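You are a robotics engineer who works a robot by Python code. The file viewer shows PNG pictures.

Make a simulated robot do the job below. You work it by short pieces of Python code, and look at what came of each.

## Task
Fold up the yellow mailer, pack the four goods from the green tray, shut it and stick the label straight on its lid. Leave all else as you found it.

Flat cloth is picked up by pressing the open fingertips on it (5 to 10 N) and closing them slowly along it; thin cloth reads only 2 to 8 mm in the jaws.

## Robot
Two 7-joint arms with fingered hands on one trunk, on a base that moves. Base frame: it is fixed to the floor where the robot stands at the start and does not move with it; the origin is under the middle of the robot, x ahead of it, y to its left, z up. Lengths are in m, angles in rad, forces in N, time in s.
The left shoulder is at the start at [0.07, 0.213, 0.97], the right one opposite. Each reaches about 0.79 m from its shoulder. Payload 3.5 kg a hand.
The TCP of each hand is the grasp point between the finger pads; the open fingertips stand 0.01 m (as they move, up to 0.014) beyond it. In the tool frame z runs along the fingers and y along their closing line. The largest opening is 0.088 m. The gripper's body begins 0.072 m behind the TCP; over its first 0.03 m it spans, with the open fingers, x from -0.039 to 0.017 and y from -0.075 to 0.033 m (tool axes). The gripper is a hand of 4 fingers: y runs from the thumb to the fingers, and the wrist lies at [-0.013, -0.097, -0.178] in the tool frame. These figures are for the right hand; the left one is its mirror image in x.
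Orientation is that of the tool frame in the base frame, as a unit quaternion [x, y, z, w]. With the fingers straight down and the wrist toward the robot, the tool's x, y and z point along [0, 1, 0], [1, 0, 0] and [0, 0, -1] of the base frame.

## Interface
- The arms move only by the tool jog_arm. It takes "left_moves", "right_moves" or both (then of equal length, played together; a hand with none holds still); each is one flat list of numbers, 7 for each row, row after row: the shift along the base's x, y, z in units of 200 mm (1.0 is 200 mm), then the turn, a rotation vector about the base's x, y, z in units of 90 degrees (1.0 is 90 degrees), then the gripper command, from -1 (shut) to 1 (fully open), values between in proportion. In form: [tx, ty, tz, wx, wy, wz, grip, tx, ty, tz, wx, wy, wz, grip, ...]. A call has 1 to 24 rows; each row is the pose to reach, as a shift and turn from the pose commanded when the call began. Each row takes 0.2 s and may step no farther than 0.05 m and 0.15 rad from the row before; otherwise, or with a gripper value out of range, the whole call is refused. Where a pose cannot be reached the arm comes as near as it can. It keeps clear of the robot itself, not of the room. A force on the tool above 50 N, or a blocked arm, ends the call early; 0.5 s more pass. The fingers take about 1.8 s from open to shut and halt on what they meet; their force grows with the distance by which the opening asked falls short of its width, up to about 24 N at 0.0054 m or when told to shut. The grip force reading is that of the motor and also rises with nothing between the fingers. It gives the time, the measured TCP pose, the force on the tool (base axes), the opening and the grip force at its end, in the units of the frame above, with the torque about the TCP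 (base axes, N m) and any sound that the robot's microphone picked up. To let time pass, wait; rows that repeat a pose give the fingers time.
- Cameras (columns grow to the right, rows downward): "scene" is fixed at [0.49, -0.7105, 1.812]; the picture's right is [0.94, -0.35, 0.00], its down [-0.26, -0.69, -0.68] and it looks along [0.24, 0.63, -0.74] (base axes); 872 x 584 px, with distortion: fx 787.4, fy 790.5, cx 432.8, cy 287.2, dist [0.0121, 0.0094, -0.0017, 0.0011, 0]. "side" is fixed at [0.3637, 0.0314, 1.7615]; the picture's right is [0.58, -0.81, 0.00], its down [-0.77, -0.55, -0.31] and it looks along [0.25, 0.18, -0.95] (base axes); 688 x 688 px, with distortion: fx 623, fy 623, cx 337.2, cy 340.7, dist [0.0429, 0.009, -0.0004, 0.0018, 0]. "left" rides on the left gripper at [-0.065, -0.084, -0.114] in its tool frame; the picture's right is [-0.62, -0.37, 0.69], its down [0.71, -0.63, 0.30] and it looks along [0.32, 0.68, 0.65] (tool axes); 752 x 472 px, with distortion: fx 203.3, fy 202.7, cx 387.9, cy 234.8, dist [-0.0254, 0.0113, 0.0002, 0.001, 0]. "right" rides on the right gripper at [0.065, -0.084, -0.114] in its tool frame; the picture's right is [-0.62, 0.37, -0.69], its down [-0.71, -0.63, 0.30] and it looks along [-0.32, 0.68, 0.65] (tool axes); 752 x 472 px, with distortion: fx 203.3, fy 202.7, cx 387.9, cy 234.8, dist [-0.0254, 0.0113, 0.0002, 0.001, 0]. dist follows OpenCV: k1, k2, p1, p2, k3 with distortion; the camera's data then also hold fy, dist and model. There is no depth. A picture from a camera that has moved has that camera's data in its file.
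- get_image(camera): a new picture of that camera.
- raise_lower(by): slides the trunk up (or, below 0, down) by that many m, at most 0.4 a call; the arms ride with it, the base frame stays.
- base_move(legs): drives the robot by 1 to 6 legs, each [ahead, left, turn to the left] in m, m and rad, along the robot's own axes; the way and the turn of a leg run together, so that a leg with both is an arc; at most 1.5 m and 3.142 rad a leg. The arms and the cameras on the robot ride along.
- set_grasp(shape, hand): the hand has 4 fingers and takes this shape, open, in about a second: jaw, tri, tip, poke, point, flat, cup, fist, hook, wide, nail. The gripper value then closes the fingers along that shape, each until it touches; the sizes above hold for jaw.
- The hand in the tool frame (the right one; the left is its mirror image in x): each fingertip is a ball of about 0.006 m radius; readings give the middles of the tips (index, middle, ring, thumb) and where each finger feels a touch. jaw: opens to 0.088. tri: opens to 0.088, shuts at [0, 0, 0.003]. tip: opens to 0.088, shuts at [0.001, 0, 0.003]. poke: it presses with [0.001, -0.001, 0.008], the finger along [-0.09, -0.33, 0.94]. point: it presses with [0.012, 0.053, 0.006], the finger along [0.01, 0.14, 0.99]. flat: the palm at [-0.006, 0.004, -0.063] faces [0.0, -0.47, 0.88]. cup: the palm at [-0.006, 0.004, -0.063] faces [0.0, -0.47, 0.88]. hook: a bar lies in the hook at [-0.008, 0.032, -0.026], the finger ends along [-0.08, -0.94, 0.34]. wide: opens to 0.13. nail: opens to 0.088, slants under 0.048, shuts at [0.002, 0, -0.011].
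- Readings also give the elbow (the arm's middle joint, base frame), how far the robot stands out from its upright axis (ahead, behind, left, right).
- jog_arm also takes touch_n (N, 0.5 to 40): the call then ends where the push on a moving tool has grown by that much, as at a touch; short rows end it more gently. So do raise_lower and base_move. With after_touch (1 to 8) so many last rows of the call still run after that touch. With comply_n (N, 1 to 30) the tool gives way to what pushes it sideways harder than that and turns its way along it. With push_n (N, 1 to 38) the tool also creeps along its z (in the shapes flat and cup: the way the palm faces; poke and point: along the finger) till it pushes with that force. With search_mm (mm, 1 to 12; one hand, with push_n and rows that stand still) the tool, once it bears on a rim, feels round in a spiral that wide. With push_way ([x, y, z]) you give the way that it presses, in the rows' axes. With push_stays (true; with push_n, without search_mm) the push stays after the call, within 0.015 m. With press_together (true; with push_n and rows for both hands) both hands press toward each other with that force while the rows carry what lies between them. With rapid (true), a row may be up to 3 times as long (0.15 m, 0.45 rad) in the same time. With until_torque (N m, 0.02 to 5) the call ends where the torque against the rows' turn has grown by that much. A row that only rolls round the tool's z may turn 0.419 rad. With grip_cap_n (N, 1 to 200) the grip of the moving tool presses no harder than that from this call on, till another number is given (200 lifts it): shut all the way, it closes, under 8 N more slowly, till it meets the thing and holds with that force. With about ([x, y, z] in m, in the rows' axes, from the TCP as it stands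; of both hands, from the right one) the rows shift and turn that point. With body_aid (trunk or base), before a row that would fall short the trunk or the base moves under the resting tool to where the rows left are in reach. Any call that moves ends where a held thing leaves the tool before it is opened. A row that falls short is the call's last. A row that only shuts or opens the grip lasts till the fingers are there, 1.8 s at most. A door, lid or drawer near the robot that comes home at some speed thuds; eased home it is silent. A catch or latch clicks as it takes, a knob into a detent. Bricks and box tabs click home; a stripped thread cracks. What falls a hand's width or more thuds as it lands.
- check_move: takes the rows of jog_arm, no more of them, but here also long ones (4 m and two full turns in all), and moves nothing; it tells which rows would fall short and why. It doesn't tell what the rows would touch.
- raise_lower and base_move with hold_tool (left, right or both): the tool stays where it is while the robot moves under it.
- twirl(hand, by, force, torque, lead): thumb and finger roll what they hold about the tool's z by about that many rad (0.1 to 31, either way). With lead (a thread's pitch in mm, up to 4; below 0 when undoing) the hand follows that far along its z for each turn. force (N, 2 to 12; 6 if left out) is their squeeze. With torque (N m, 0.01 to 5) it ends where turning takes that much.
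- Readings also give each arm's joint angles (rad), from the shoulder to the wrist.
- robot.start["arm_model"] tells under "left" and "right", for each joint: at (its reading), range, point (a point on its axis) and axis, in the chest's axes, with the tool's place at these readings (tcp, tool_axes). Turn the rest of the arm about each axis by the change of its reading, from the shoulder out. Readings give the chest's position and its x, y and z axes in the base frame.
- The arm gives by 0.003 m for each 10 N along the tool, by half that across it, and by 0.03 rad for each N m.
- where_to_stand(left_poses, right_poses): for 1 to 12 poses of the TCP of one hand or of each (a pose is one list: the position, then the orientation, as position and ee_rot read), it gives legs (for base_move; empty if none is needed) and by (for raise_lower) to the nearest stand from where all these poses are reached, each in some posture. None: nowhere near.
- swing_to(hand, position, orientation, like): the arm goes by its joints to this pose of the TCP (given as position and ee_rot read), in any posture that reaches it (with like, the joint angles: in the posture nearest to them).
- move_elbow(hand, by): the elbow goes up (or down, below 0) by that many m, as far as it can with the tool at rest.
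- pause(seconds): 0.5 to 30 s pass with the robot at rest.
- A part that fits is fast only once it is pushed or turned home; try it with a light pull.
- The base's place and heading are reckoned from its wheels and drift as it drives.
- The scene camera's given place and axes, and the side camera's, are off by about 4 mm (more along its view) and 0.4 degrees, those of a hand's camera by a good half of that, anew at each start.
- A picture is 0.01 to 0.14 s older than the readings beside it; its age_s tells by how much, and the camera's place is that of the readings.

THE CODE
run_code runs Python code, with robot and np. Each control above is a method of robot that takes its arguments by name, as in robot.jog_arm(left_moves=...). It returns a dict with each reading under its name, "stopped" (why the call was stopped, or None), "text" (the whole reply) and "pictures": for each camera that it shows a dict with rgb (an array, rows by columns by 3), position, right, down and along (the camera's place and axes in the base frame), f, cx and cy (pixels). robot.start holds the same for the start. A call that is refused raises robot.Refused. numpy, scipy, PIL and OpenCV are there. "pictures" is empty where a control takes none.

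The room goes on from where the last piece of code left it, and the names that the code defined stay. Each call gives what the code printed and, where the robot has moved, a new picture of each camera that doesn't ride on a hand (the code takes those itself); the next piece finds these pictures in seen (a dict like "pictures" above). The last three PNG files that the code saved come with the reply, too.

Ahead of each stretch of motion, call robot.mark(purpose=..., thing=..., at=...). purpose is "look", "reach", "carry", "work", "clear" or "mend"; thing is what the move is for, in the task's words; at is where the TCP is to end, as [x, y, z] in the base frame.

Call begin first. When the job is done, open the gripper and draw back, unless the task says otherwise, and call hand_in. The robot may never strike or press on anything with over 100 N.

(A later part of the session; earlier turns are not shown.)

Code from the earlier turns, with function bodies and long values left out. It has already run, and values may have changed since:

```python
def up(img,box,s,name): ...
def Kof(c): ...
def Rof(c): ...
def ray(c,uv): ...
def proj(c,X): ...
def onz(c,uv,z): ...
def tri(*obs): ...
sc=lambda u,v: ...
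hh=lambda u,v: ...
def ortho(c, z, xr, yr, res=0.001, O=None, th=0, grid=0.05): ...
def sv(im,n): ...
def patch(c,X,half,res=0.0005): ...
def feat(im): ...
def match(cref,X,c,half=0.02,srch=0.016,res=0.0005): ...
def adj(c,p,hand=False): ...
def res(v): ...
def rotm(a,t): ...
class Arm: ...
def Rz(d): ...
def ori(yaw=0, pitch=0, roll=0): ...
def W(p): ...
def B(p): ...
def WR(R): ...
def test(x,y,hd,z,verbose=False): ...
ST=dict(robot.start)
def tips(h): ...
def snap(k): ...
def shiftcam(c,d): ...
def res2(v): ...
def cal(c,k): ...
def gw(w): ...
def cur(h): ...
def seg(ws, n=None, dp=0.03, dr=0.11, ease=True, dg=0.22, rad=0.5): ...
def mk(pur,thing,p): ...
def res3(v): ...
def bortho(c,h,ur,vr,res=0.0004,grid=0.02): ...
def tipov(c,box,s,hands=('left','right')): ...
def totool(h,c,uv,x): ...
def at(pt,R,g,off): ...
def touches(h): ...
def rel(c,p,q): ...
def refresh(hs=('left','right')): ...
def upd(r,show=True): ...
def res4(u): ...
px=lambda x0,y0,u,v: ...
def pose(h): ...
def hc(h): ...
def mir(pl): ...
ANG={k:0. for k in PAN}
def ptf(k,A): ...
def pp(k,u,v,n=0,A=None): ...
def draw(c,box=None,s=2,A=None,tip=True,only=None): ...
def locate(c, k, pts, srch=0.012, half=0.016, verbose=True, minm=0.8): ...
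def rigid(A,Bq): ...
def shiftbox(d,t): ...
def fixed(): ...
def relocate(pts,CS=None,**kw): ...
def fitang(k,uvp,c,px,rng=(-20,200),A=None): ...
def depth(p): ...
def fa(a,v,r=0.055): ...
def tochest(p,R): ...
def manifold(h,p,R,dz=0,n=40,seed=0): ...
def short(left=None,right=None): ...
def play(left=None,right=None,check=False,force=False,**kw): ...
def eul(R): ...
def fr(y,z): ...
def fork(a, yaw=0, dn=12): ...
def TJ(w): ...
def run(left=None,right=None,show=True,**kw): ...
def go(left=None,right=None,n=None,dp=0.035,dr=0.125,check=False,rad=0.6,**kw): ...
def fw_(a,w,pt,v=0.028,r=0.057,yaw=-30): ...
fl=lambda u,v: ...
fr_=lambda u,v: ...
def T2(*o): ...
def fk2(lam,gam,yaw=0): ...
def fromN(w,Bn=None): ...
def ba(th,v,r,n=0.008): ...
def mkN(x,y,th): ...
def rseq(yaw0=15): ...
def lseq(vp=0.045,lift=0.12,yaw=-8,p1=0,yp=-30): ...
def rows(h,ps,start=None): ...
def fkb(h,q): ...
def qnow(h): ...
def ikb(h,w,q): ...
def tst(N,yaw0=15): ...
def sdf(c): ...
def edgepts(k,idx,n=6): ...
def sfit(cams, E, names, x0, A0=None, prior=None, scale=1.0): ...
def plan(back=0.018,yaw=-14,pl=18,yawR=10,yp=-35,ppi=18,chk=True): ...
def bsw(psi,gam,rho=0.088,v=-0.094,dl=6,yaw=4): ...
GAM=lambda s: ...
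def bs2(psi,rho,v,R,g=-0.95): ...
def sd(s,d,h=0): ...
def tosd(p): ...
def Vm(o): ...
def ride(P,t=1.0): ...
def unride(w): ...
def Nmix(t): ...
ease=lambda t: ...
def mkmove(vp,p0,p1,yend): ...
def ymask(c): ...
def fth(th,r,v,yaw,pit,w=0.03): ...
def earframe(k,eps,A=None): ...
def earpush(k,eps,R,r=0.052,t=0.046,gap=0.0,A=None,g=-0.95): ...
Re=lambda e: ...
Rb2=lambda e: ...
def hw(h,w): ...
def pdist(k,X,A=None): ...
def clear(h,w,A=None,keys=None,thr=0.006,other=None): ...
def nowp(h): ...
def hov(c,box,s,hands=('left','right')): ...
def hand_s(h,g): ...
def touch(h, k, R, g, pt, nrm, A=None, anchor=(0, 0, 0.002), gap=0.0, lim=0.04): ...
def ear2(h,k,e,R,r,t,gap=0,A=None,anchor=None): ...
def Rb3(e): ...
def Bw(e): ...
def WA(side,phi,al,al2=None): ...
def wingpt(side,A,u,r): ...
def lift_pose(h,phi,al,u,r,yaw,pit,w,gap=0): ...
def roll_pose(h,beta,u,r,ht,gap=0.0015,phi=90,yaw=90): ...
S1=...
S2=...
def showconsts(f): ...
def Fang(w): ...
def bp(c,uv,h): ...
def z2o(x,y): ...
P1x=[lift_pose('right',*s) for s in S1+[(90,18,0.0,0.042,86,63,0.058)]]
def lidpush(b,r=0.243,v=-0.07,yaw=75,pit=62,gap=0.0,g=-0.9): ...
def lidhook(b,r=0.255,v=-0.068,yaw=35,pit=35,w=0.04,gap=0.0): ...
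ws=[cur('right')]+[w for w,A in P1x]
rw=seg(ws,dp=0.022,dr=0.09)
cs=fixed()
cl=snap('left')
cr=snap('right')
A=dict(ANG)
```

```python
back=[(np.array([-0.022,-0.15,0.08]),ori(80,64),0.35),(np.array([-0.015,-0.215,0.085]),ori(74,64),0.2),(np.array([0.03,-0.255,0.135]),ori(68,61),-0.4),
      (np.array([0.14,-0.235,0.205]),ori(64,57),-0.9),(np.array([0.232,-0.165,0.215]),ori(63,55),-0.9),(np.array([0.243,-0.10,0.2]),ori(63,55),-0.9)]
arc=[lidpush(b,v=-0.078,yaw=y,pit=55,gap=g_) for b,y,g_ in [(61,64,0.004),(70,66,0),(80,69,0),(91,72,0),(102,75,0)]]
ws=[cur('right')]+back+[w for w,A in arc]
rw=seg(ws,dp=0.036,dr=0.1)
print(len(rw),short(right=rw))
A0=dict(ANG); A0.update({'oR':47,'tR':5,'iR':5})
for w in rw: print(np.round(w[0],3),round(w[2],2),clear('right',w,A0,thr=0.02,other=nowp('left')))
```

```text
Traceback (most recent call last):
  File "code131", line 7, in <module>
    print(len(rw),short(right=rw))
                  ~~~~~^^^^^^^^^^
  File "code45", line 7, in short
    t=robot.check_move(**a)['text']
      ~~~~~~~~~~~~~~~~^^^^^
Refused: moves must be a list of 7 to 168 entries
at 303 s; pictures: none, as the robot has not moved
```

```python
print(len(rw))
rw1=seg([cur('right')]+back,dp=0.04,dr=0.12)
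rw2=seg([back[-1]]+[w for w,A in arc],dp=0.025,dr=0.1)
rw=seg([cur('right')]+back+[w for w,A in arc],n=24)
print(len(rw1),len(rw2),short(right=rw), max(np.linalg.norm(a[0]-b[0]) for a,b in zip(rw,rw[1:])))
A0=dict(ANG); A0.update({'oR':47,'tR':5,'iR':5})
for w in rw: print(np.round(w[0],3),round(w[2],2),clear('right',w,A0,thr=0.02,other=nowp('left')))
```

```text
26
17 12 None 0.038832936137259015
[-0.014 -0.126  0.082] 0.33 ['oR:tip -5', 'tR:tpr -7', 'iR:tmet -9', 'tray:wrist 17']
[-0.019 -0.145  0.081] 0.35 ['oR:ttip -5', 'tR:ttip -4', 'iR:palm -4']
[-0.02  -0.168  0.081] 0.31 ['oR:ttip 14', 'tR:ttip 12', 'iR:ipr2 6']
[-0.017 -0.193  0.083] 0.25 ['iR:imid 4']
[-0.011 -0.217  0.09 ] 0.16 ['iR:itip -3']
[ 0.005 -0.233  0.108] -0.07 ['iR:itip 18']
[ 0.024 -0.249  0.128] -0.31 []
[ 0.049 -0.252  0.147] -0.49 []
[ 0.08  -0.246  0.167] -0.63 []
[ 0.111 -0.24   0.186] -0.77 []
[ 0.143 -0.231  0.204] -0.9 []
[ 0.174 -0.209  0.209] -0.9 []
[ 0.204 -0.186  0.212] -0.9 []
[ 0.231 -0.16   0.213] -0.9 []
[ 0.239 -0.125  0.206] -0.9 []
[ 0.235 -0.094  0.197] -0.9 ['tuck:ipip 12']
[ 0.208 -0.085  0.203] -0.9 ['lid:tpr 13', 'tuck:imid -7', 'dR:tpr 19']
[ 0.179 -0.085  0.218] -0.9 ['lid:ttip 17', 'tuck:rtip -6']
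[ 0.15  -0.085  0.229] -0.9 []
[ 0.122 -0.085  0.236] -0.9 []
[ 0.097 -0.085  0.239] -0.9 []
[ 0.074 -0.085  0.24 ] -0.9 []
[ 0.055 -0.085  0.239] -0.9 []
[ 0.038 -0.085  0.238] -0.9 []
at 305 s; pictures: scene, side
```

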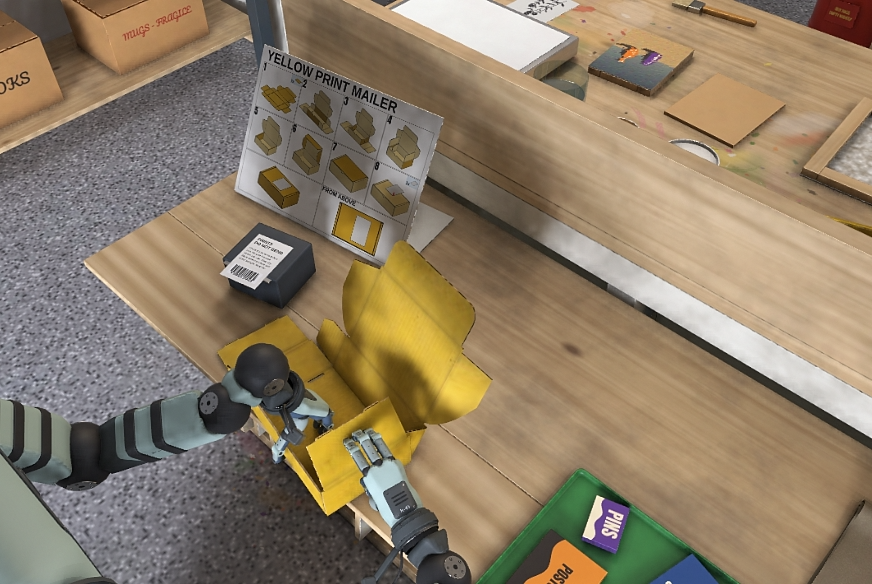

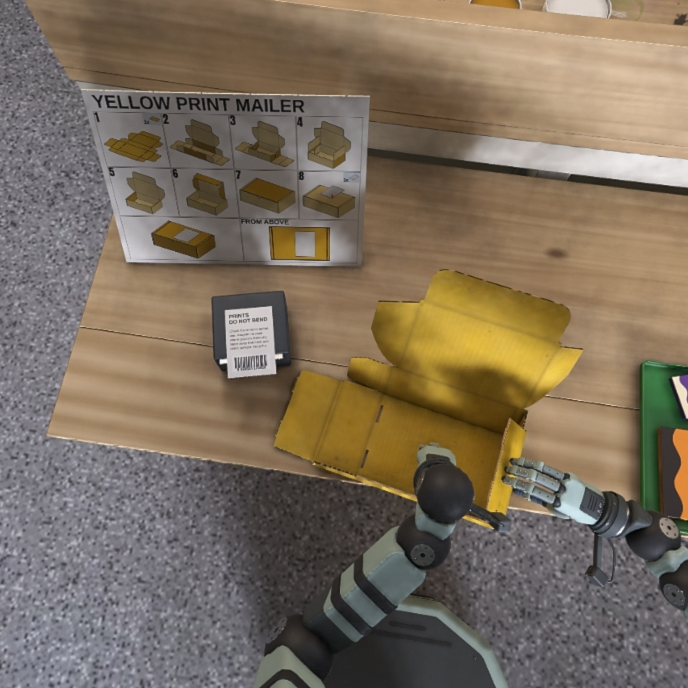

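```python
mk('mend','yellow mailer: stand the sagged back wall up again',rw[-1][0])
r=play(right=rw)
print(ST['right_touch'])
cs=fixed(); cl=snap('left')
A=dict(ANG); A.update({'oR':47,'tR':5,'iR':5,'B':94,'lid':8,'tuck':3})
sv(draw(cl,(200,0,752,330),1.9,A),'c.png')
sv(draw(cs['side'],(250,280,640,580),2.6,A),'b.png')
sv(draw(cs['scene'],(220,200,560,580),2.6,A),'a.png')
```

```text
t 312.3 stopped: None
  l box [-0.0498 -0.0072  0.0307] F [-6.5  0.6 25.9] w 0.0745 gf 0.0 q [0.384, 0.054, 2.489, 1.787, -0.435, 1.873, -2.953]
  r box [ 0.0389 -0.0847  0.2392] F [ 2.4 -1.  -0.1] w 0.0034 gf 0.0 q [1.204, 0.993, 1.604, 1.897, -0.161, -0.253, -1.852]
  | left_still pressing with: 25
  | left_touch: [-, [0.0068, 0.0524, 0.0094], -, [-0.0031, -0.0391, -0.0258]]
  | right_touch: [-, -, -, [0.0047, -0.0141, -0.0066]]
[None, None, None, [0.0047, -0.0141, -0.0066]]
at 315 s; pictures: scene, side, c.png, b.png, a.png
```

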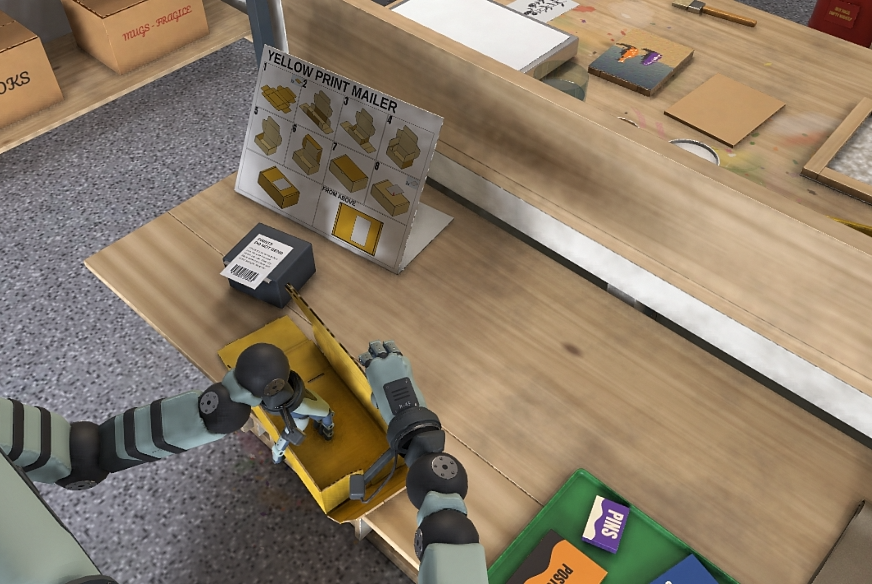

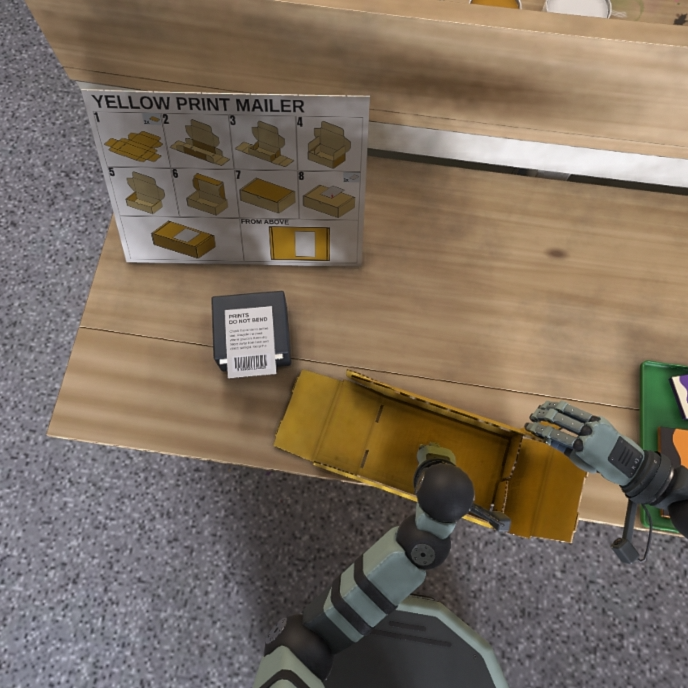

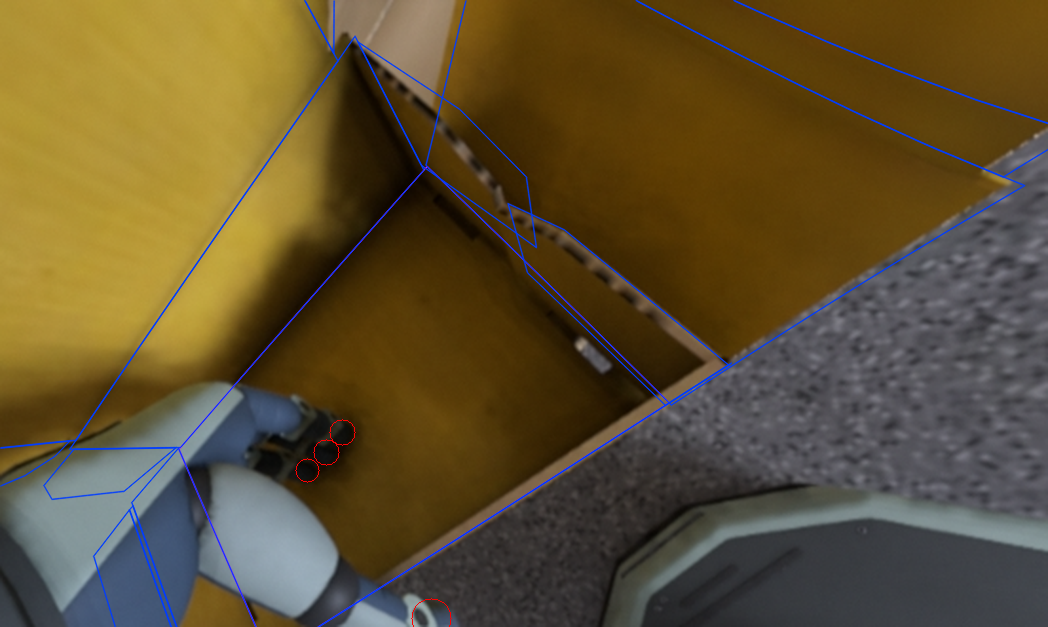

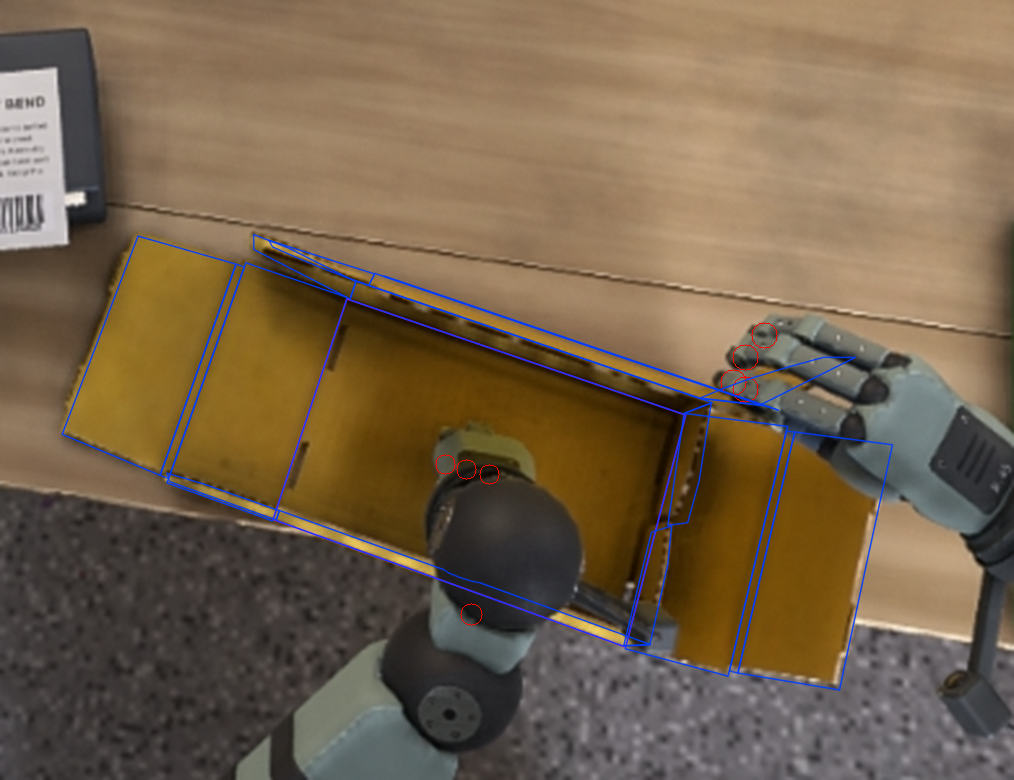

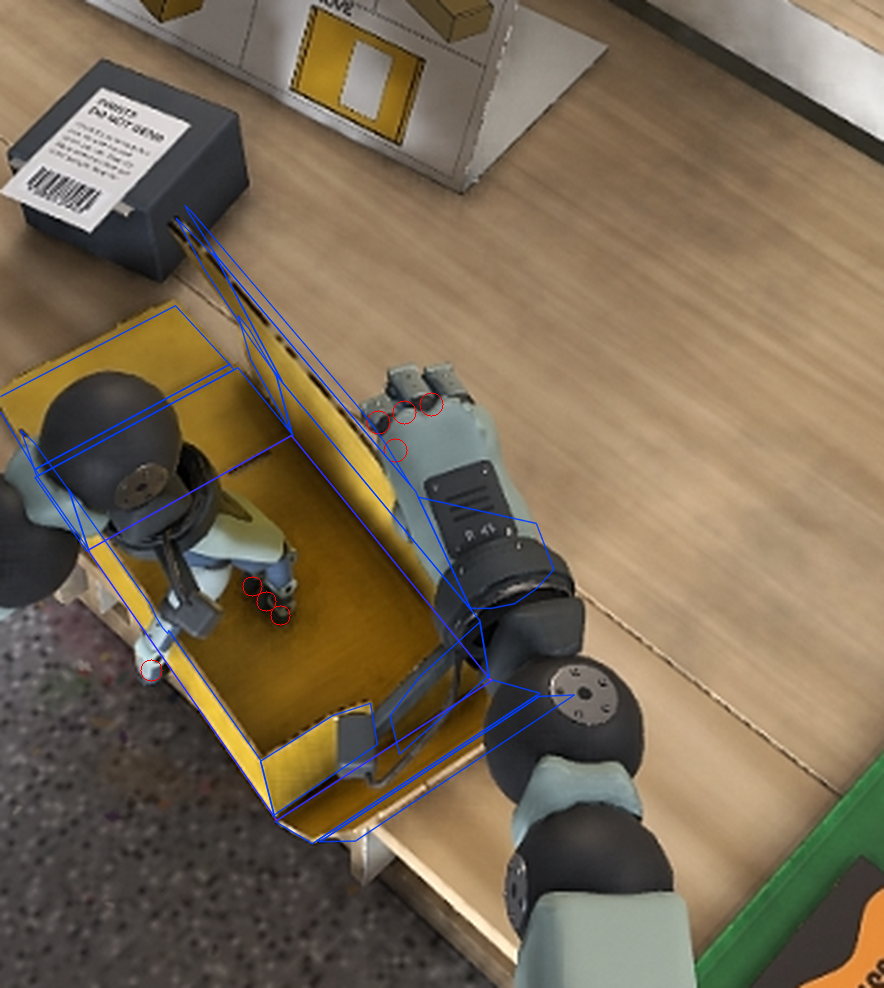

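```python
ANG.update({'oR':48,'tR':6,'iR':6,'eBR':88})
arcb=[lidpush(b,v=-0.078,yaw=y,pit=55)[0] for b,y in [(92,73),(83,71),(74,70)]]
ret=[(np.array([0.16,-0.15,0.24]),ori(70,57),-0.85),(np.array([0.105,-0.235,0.21]),ori(71,61),-0.4),(np.array([0.03,-0.268,0.135]),ori(73,65),0.1),(np.array([-0.012,-0.24,0.078]),ori(76,67),0.35)]
S1b=[(50,7,-0.012,0.044,78,67,0.06),(64,12,-0.008,0.043,81,66,0.06),(78,16,-0.002,0.042,84,65,0.06),(90,18,0.004,0.042,88,63,0.058)]
Pb=[lift_pose('right',*s)[0] for s in S1b]
rwA=seg([cur('right')]+arcb,n=6,ease=False)
rwB=seg([arcb[-1]]+ret+Pb,n=18,ease=False)
rw=rwA+rwB
print(short(right=rw), max(np.linalg.norm(a[0]-b[0]) for a,b in zip(rw,rw[1:])))
for Bv in (77,):
  A0=dict(ANG); A0.update({'B':Bv})
  for w in rw: print(np.round(w[0],3),round(w[2],2),clear('right',w,A0,thr=0.02,other=nowp('left')))
```

```text
None 0.02784664538504549
[ 0.06  -0.085  0.24 ] -0.9 []
[ 0.081 -0.085  0.24 ] -0.9 []
[ 0.102 -0.085  0.239] -0.9 ['tuck:rtip 1']
[ 0.123 -0.085  0.236] -0.9 ['lid:ttip 13', 'tuck:mtip -7', 'dR:tip 20']
[ 0.143 -0.085  0.231] -0.9 ['lid:tip 12', 'tuck:ipip -8', 'dR:tip 18']
[ 0.163 -0.085  0.226] -0.9 ['tuck:ipr1 9']
[ 0.162 -0.112  0.232] -0.88 ['tuck:idip 17']
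[ 0.16  -0.139  0.237] -0.86 []
[ 0.151 -0.164  0.235] -0.78 []
[ 0.137 -0.186  0.227] -0.66 []
[ 0.122 -0.209  0.219] -0.54 []
[ 0.107 -0.23   0.21 ] -0.42 []
[ 0.09  -0.242  0.195] -0.3 []
[ 0.071 -0.25   0.176] -0.17 []
[ 0.052 -0.258  0.157] -0.05 []
[ 0.033 -0.265  0.138] 0.08 []
[ 0.017 -0.259  0.118] 0.18 []
[ 0.002 -0.249  0.097] 0.27 []
[-0.012 -0.236  0.078] 0.35 ['iR:itip 16']
[-0.021 -0.213  0.067] 0.36 ['iR:itip 1']
[-0.022 -0.189  0.07 ] 0.36 ['iR:rmid -8']
[-0.018 -0.164  0.08 ] 0.36 ['oR:ttip 11', 'tR:ttip 10', 'iR:ipr2 2']
[-0.013 -0.137  0.085] 0.36 ['oR:tip -5', 'tR:tip -5', 'iR:palm -4', 'tray:wrist 14']
[-0.006 -0.11   0.084] 0.32 ['eFR:ttip 8', 'eBR:ttip 15', 'oR:tpr 4', 'tR:tmcp 0', 'iR:palm -9']
at 318 s; pictures: scene, side
```

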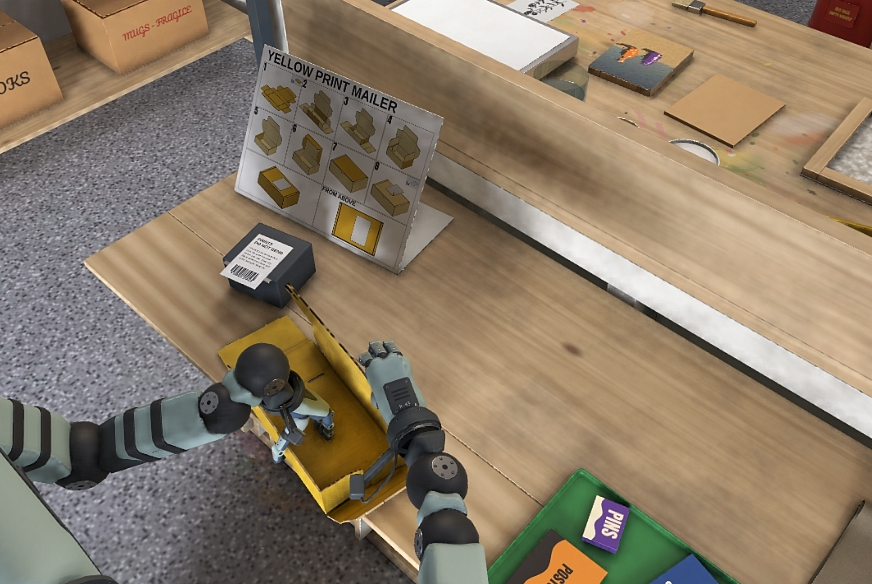

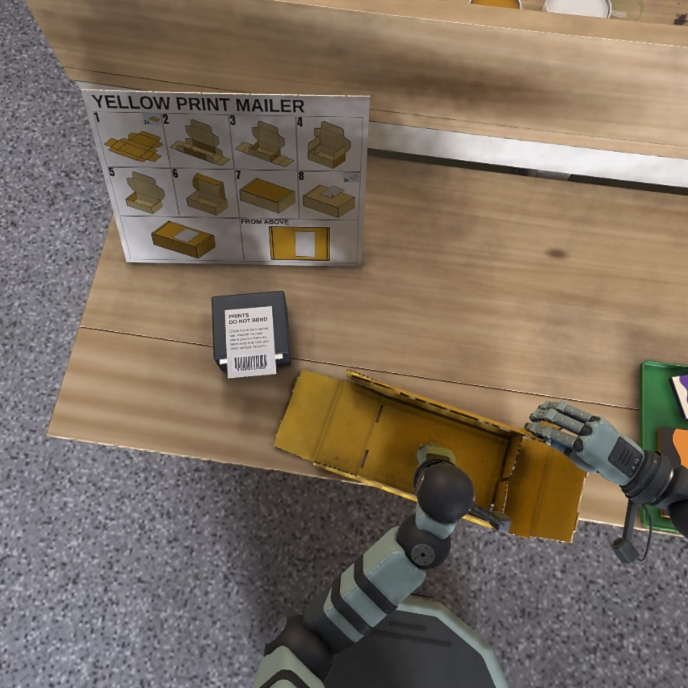

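```python
mk('work','yellow mailer: raise the right side wall over its ears',rw[-1][0])
r=play(right=rw)
cs=fixed(); cl=snap('left')
A=dict(ANG); A.update({'oR':90,'tR':18,'iR':18,'B':77,'lid':0,'tuck':0})
sv(draw(cl,(200,0,752,330),1.9,A),'c.png')
sv(draw(cs['side'],(250,250,640,580),2.6,A),'b.png')
sv(draw(cs['scene'],(220,200,560,580),2.6,A),'a.png')
```

```text
t 323.9 stopped: None
  l box [-0.0497 -0.0073  0.0307] F [-6.6  0.5 25.5] w 0.0749 gf 0.0 q [0.387, 0.052, 2.492, 1.787, -0.435, 1.876, -2.955]
  r box [-0.0073 -0.1103  0.0843] F [ 0.4 -1.9  0.7] w 0.0603 gf 0.0 q [0.855, 0.815, 1.501, 1.445, -0.501, -0.836, -1.962]
  | left_still pressing with: 25
  | left_touch: [-, [0.0065, 0.0511, 0.0083], -, [-0.0025, -0.0392, -0.0254]]
  | right_touch: [-, [-0.0053, 0.034, 0.0104], -, -]
at 327 s; pictures: scene, side, c.png, b.png, a.png
```

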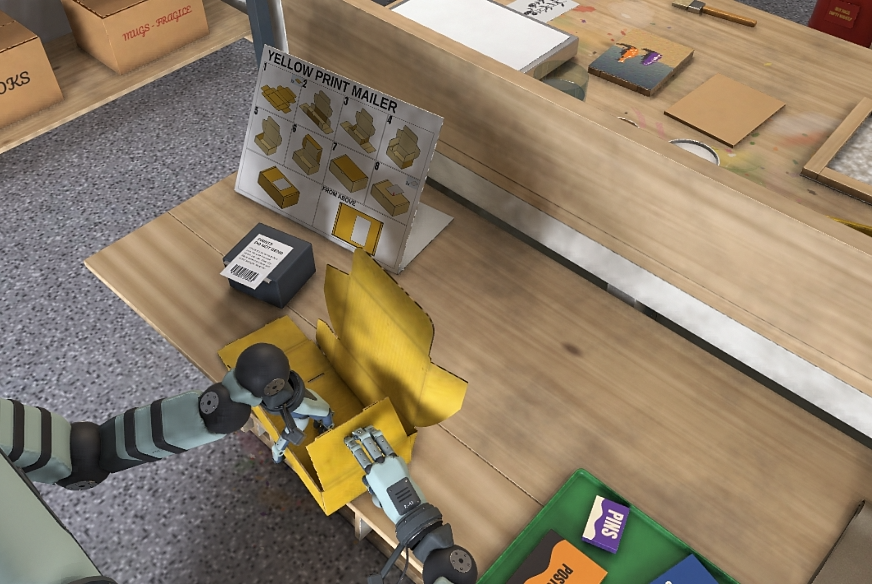

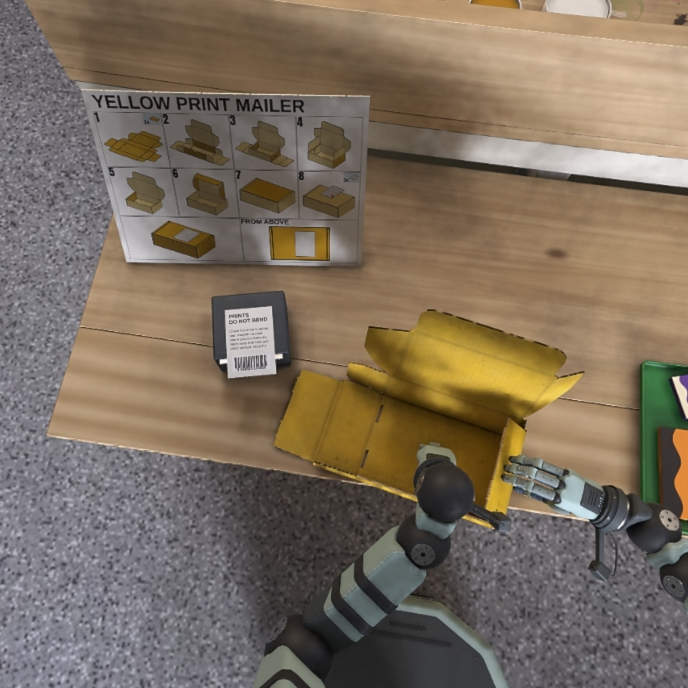

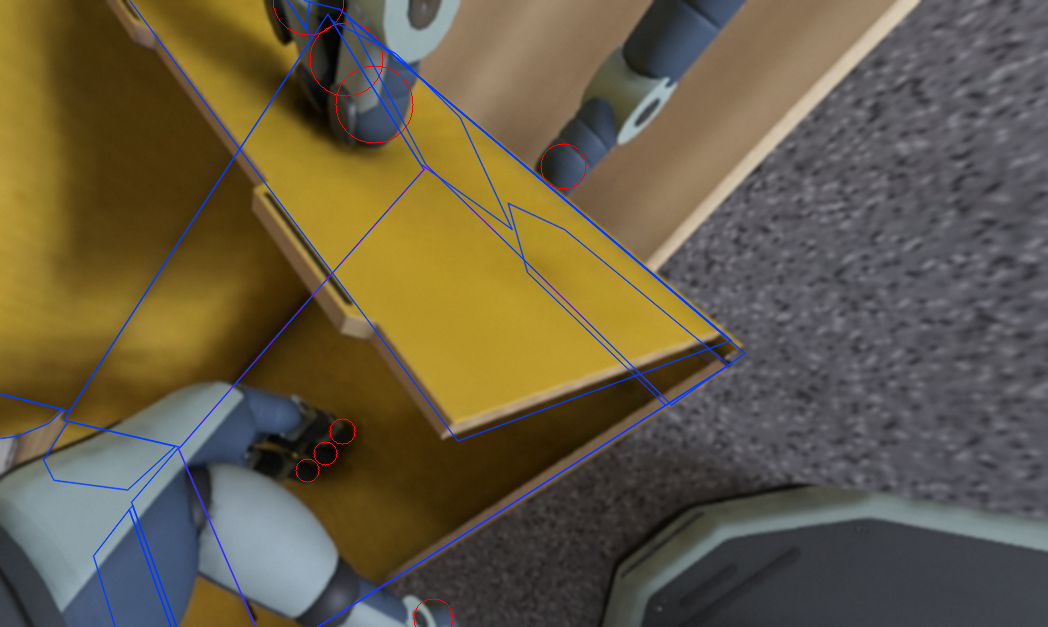

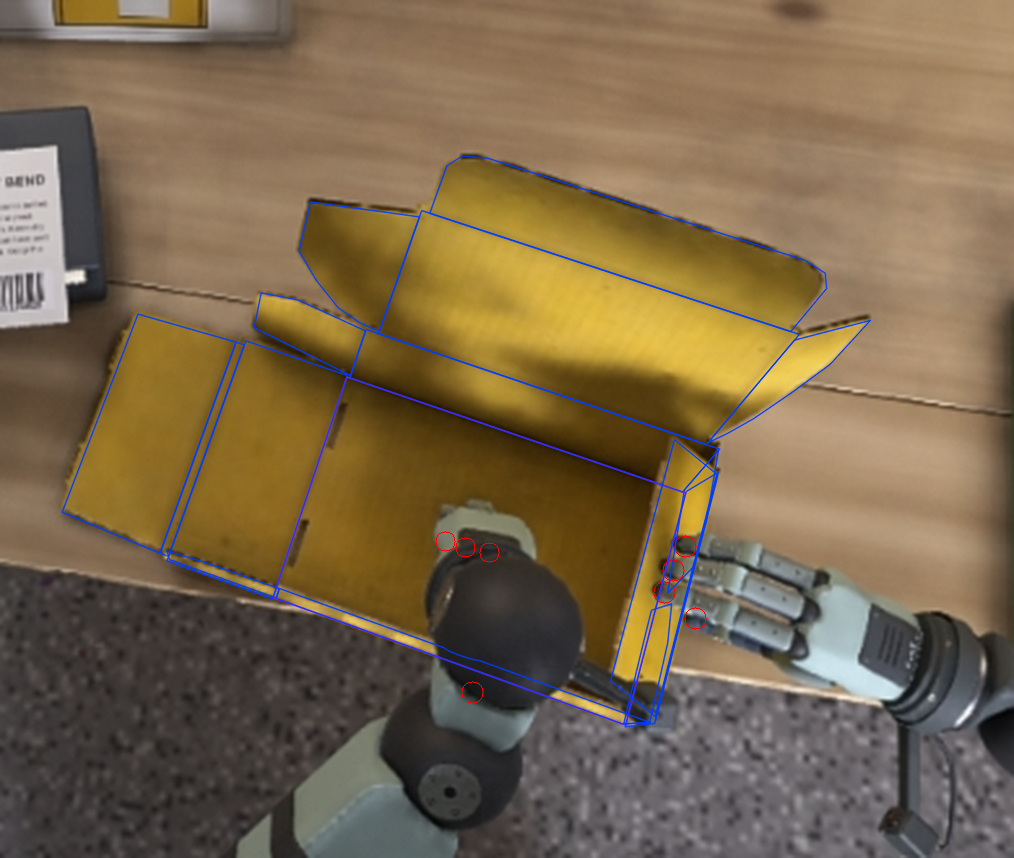

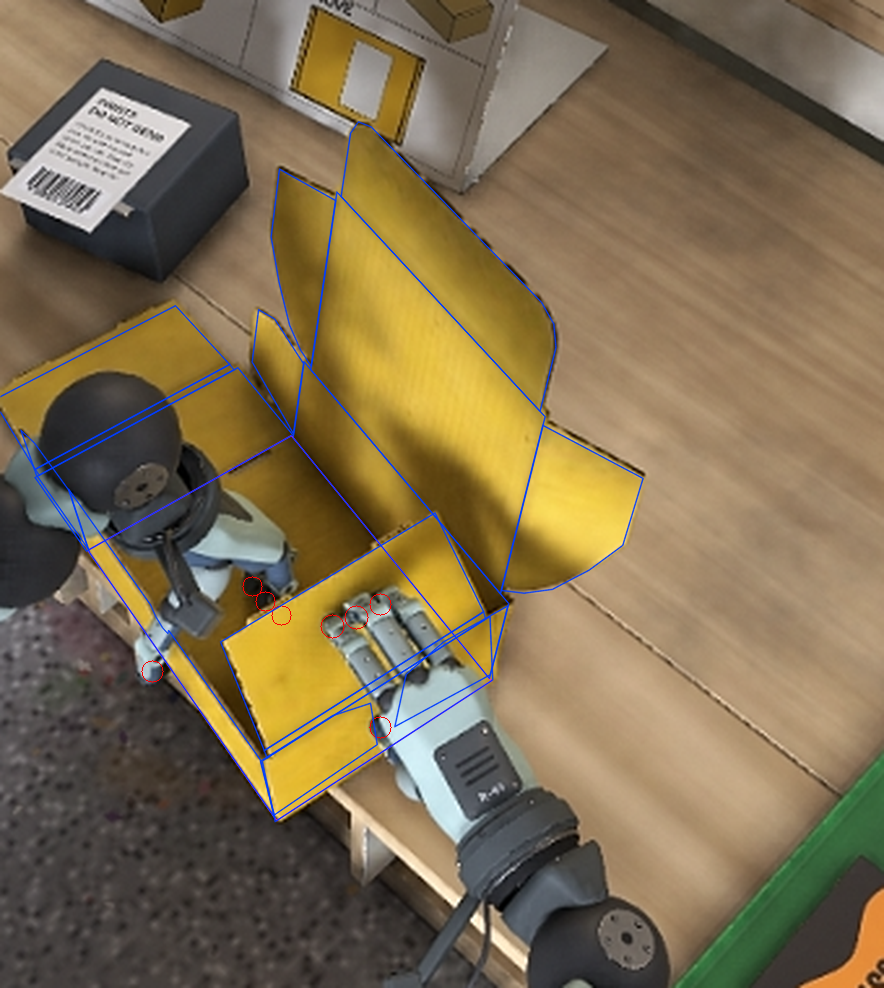

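```python
ANG.update({'oR':90,'tR':18,'iR':18,'B':77,'lid':0,'tuck':0})
P2=[roll_pose('right',*s) for s in S2]
for w,A in P2:
    AA=dict(ANG); AA.update({k:A[k] for k in ('oR','tR','iR')})
    print(clear('right',w,AA,thr=0.01,other=nowp('left')), '| L',clear('left',nowp('left'),AA,['iR'],thr=0.02))
rw=seg([cur('right')]+[w for w,A in P2[:4]],dp=0.01,dr=0.07)
print(len(rw),short(right=rw))
mk('work','yellow mailer: roll the right side wall over its ears',rw[-1][0])
r=play(right=rw)
cs=fixed(); cl=snap('left'); cr=snap('right')
A=dict(ANG); A.update({'oR':90,'tR':56,'iR':56})
sv(draw(cl,(200,0,752,330),1.9,A),'c.png')
sv(draw(cr,(150,0,650,400),2.0,A),'b.png')
sv(draw(cs['scene'],(260,300,520,560),3.6,A),'a.png')
```

```text
['eFR:ttip 5', 'eBR:ttip 9', 'oR:ttip 2', 'iR:itip -1'] | L ['bench:itip 5']
['eFR:ttip 7', 'eBR:ttip 6', 'oR:ttip 2', 'iR:itip -1'] | L ['bench:itip 5']
['eFR:ttip 7', 'eBR:ttip 5', 'oR:ttip 2', 'iR:itip -1'] | L ['bench:itip 5']
['eFR:ttip 7', 'eBR:ttip 5', 'oR:ttip 2', 'iR:itip -1'] | L ['bench:itip 5']
['eFR:ttip 7', 'eBR:ttip 4', 'oR:ttip 2', 'iR:itip -0'] | L ['bench:itip 5']
['eFR:ttip 7', 'eBR:ttip 3', 'oR:ttip 2', 'iR:itip -0'] | L ['bench:itip 5']
['eFR:ttip 7', 'eBR:ttip 3', 'oR:ttip 2', 'tR:tmet 9', 'iR:mtip -0'] | L ['bench:itip 5']
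14 None
t 333.0 stopped: None
  l box [-0.0496 -0.007   0.0307] F [-5.5  0.1 24.4] w 0.0744 gf 0.1 q [0.393, 0.054, 2.489, 1.792, -0.433, 1.883, -2.95]
  r box [ 0.0036 -0.0927  0.0584] F [-0.7 -4.6  6.1] w 0.0473 gf 2.5 q [1.431, 0.763, 1.197, 1.676, 0.197, -0.316, -1.97]
  | left_still pressing with: 25
  | left_touch: [-, [0.0066, 0.0526, 0.009], -, [-0.0026, -0.0394, -0.0264]]
  | right_touch: [[0.0048, 0.0273, 0.0051], [-0.0108, 0.031, 0.0088], -, [0.0, -0.0244, 0.0049]]
at 336 s; pictures: scene, side, c.png, b.png, a.png
```

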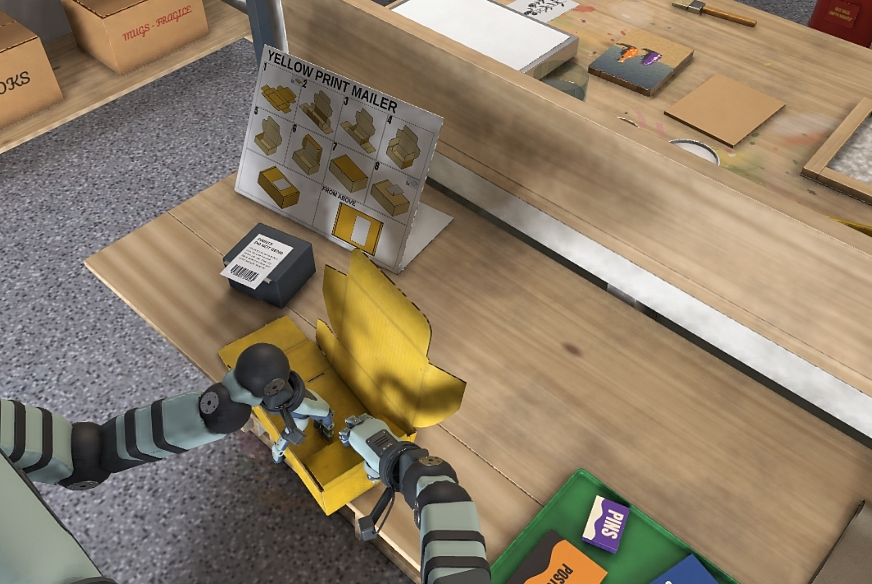

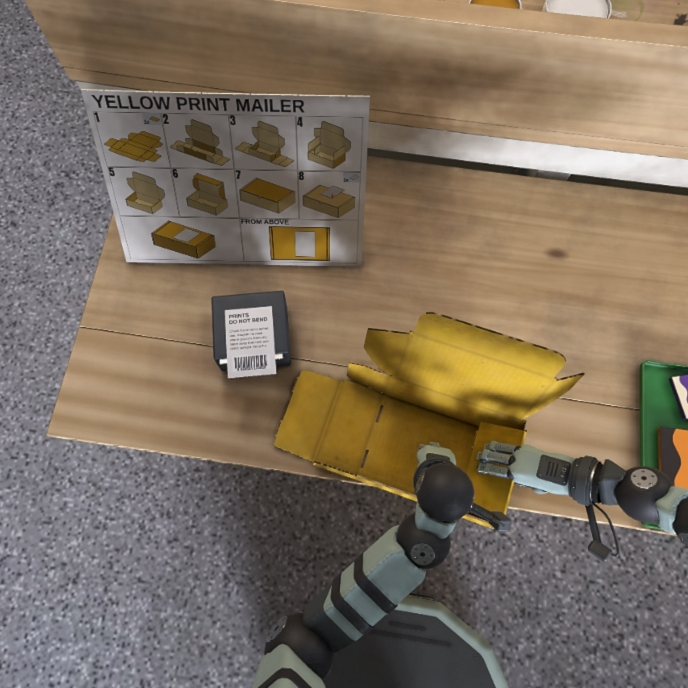

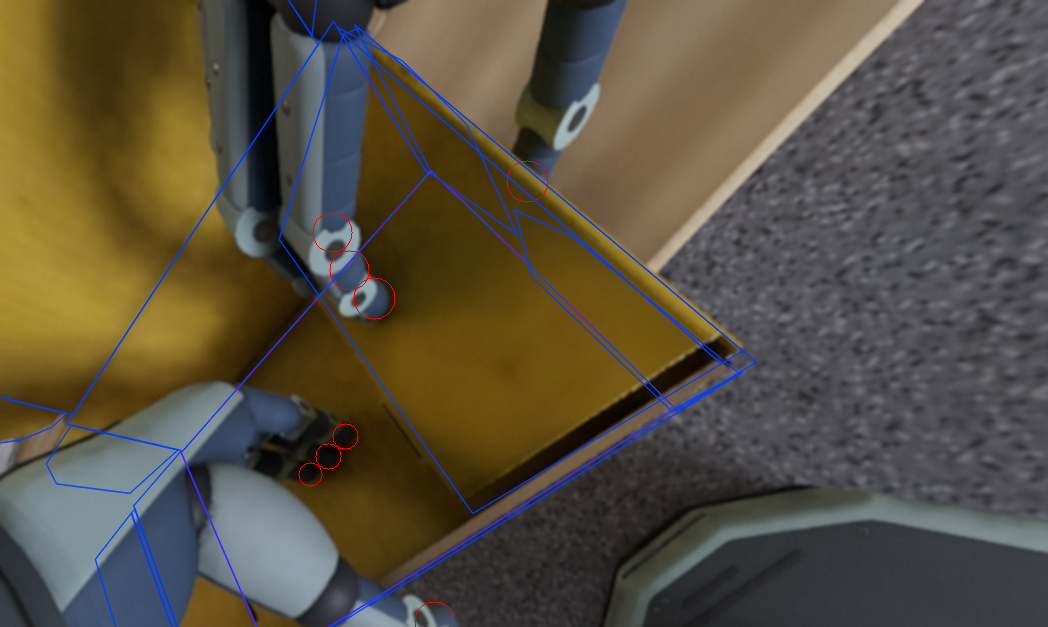

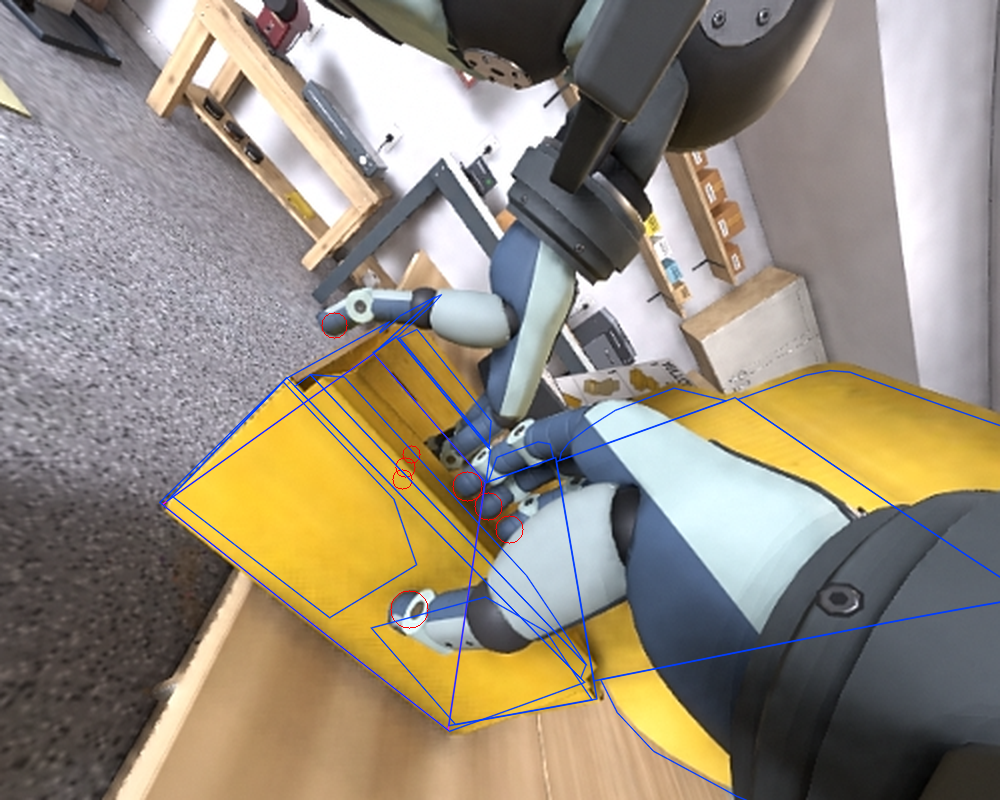

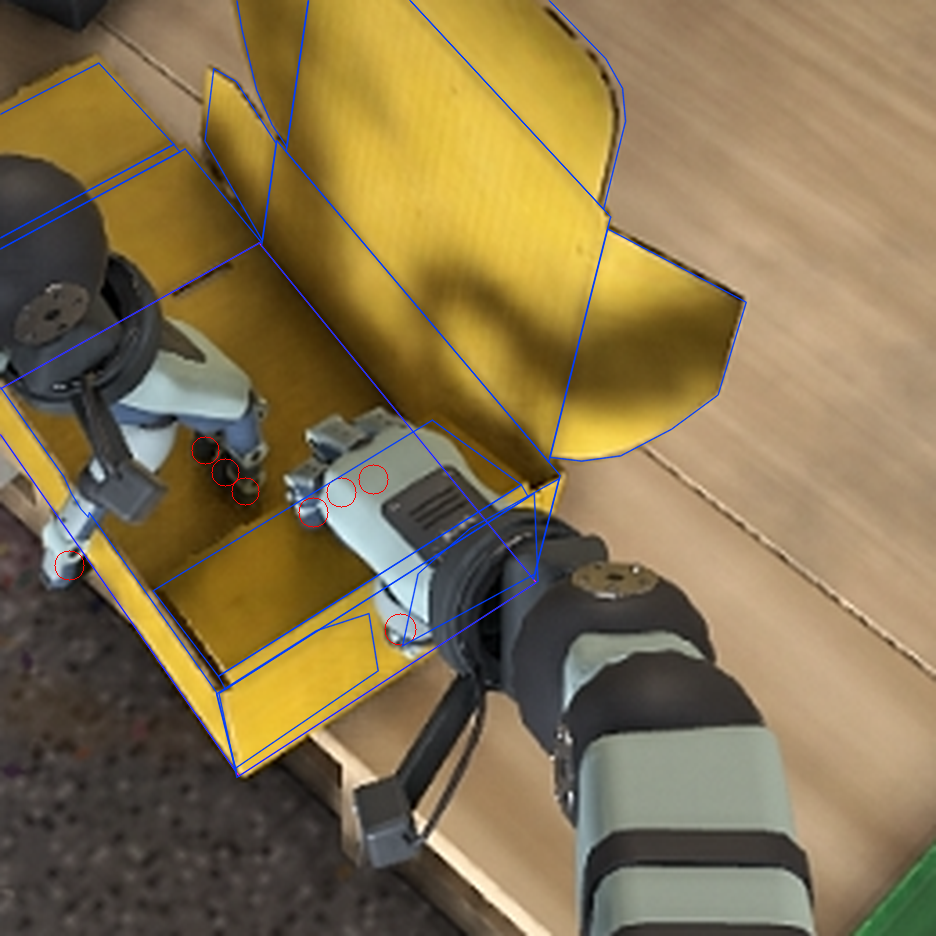

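```python
ANG.update({'B':78,'tR':56,'iR':56})
off=np.array([0,-0.001,0])
rw=seg([cur('right')]+[(w[0]+off,w[1],w[2]) for w,A in P2[4:]],dp=0.008,dr=0.06,dg=0.1)
print(len(rw),short(right=rw))
mk('work','yellow mailer: roll the right inner wall down',rw[-1][0])
r=play(right=rw)
print(tips('right'))
cs=fixed(); cl=snap('left'); cr=snap('right')
A=dict(ANG); A.update({'oR':90,'tR':83,'iR':83})
sv(draw(cl,(330,0,630,270),3.4,A),'c.png')
sv(draw(cr,(150,0,650,400),2.0,A),'b.png')
sv(draw(cs['scene'],(260,300,520,560),3.6,A),'a.png')
```

```text
9 None
t 341.4 stopped: None
  l box [-0.0515 -0.0063  0.0307] F [-3.1 -1.9 25.5] w 0.0774 gf 0.1 q [0.387, 0.052, 2.492, 1.789, -0.433, 1.873, -2.957]
  r box [ 0.0053 -0.0953  0.0565] F [-1.9  4.5 38.6] w 0.0454 gf 5.2 q [1.59, 0.632, 1.131, 1.674, 0.431, -0.204, -1.864]
  | left_still pressing with: 25
  | left_touch: [-, [0.0086, 0.0537, 0.0088], -, [-0.0013, -0.0375, -0.0256]]
  | right_touch: [[0.0081, 0.0328, 0.0092], [-0.0068, 0.0306, 0.0081], [-0.026, 0.0283, 0.0053], [-0.0003, -0.0189, 0.0033]]
[[ 0.0001 -0.0646  0.0565]
 [ 0.0135 -0.0633  0.059 ]
 [ 0.0279 -0.0673  0.06  ]
 [ 0.0051 -0.1193  0.0522]]
at 345 s; pictures: scene, side, c.png, b.png, a.png
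```

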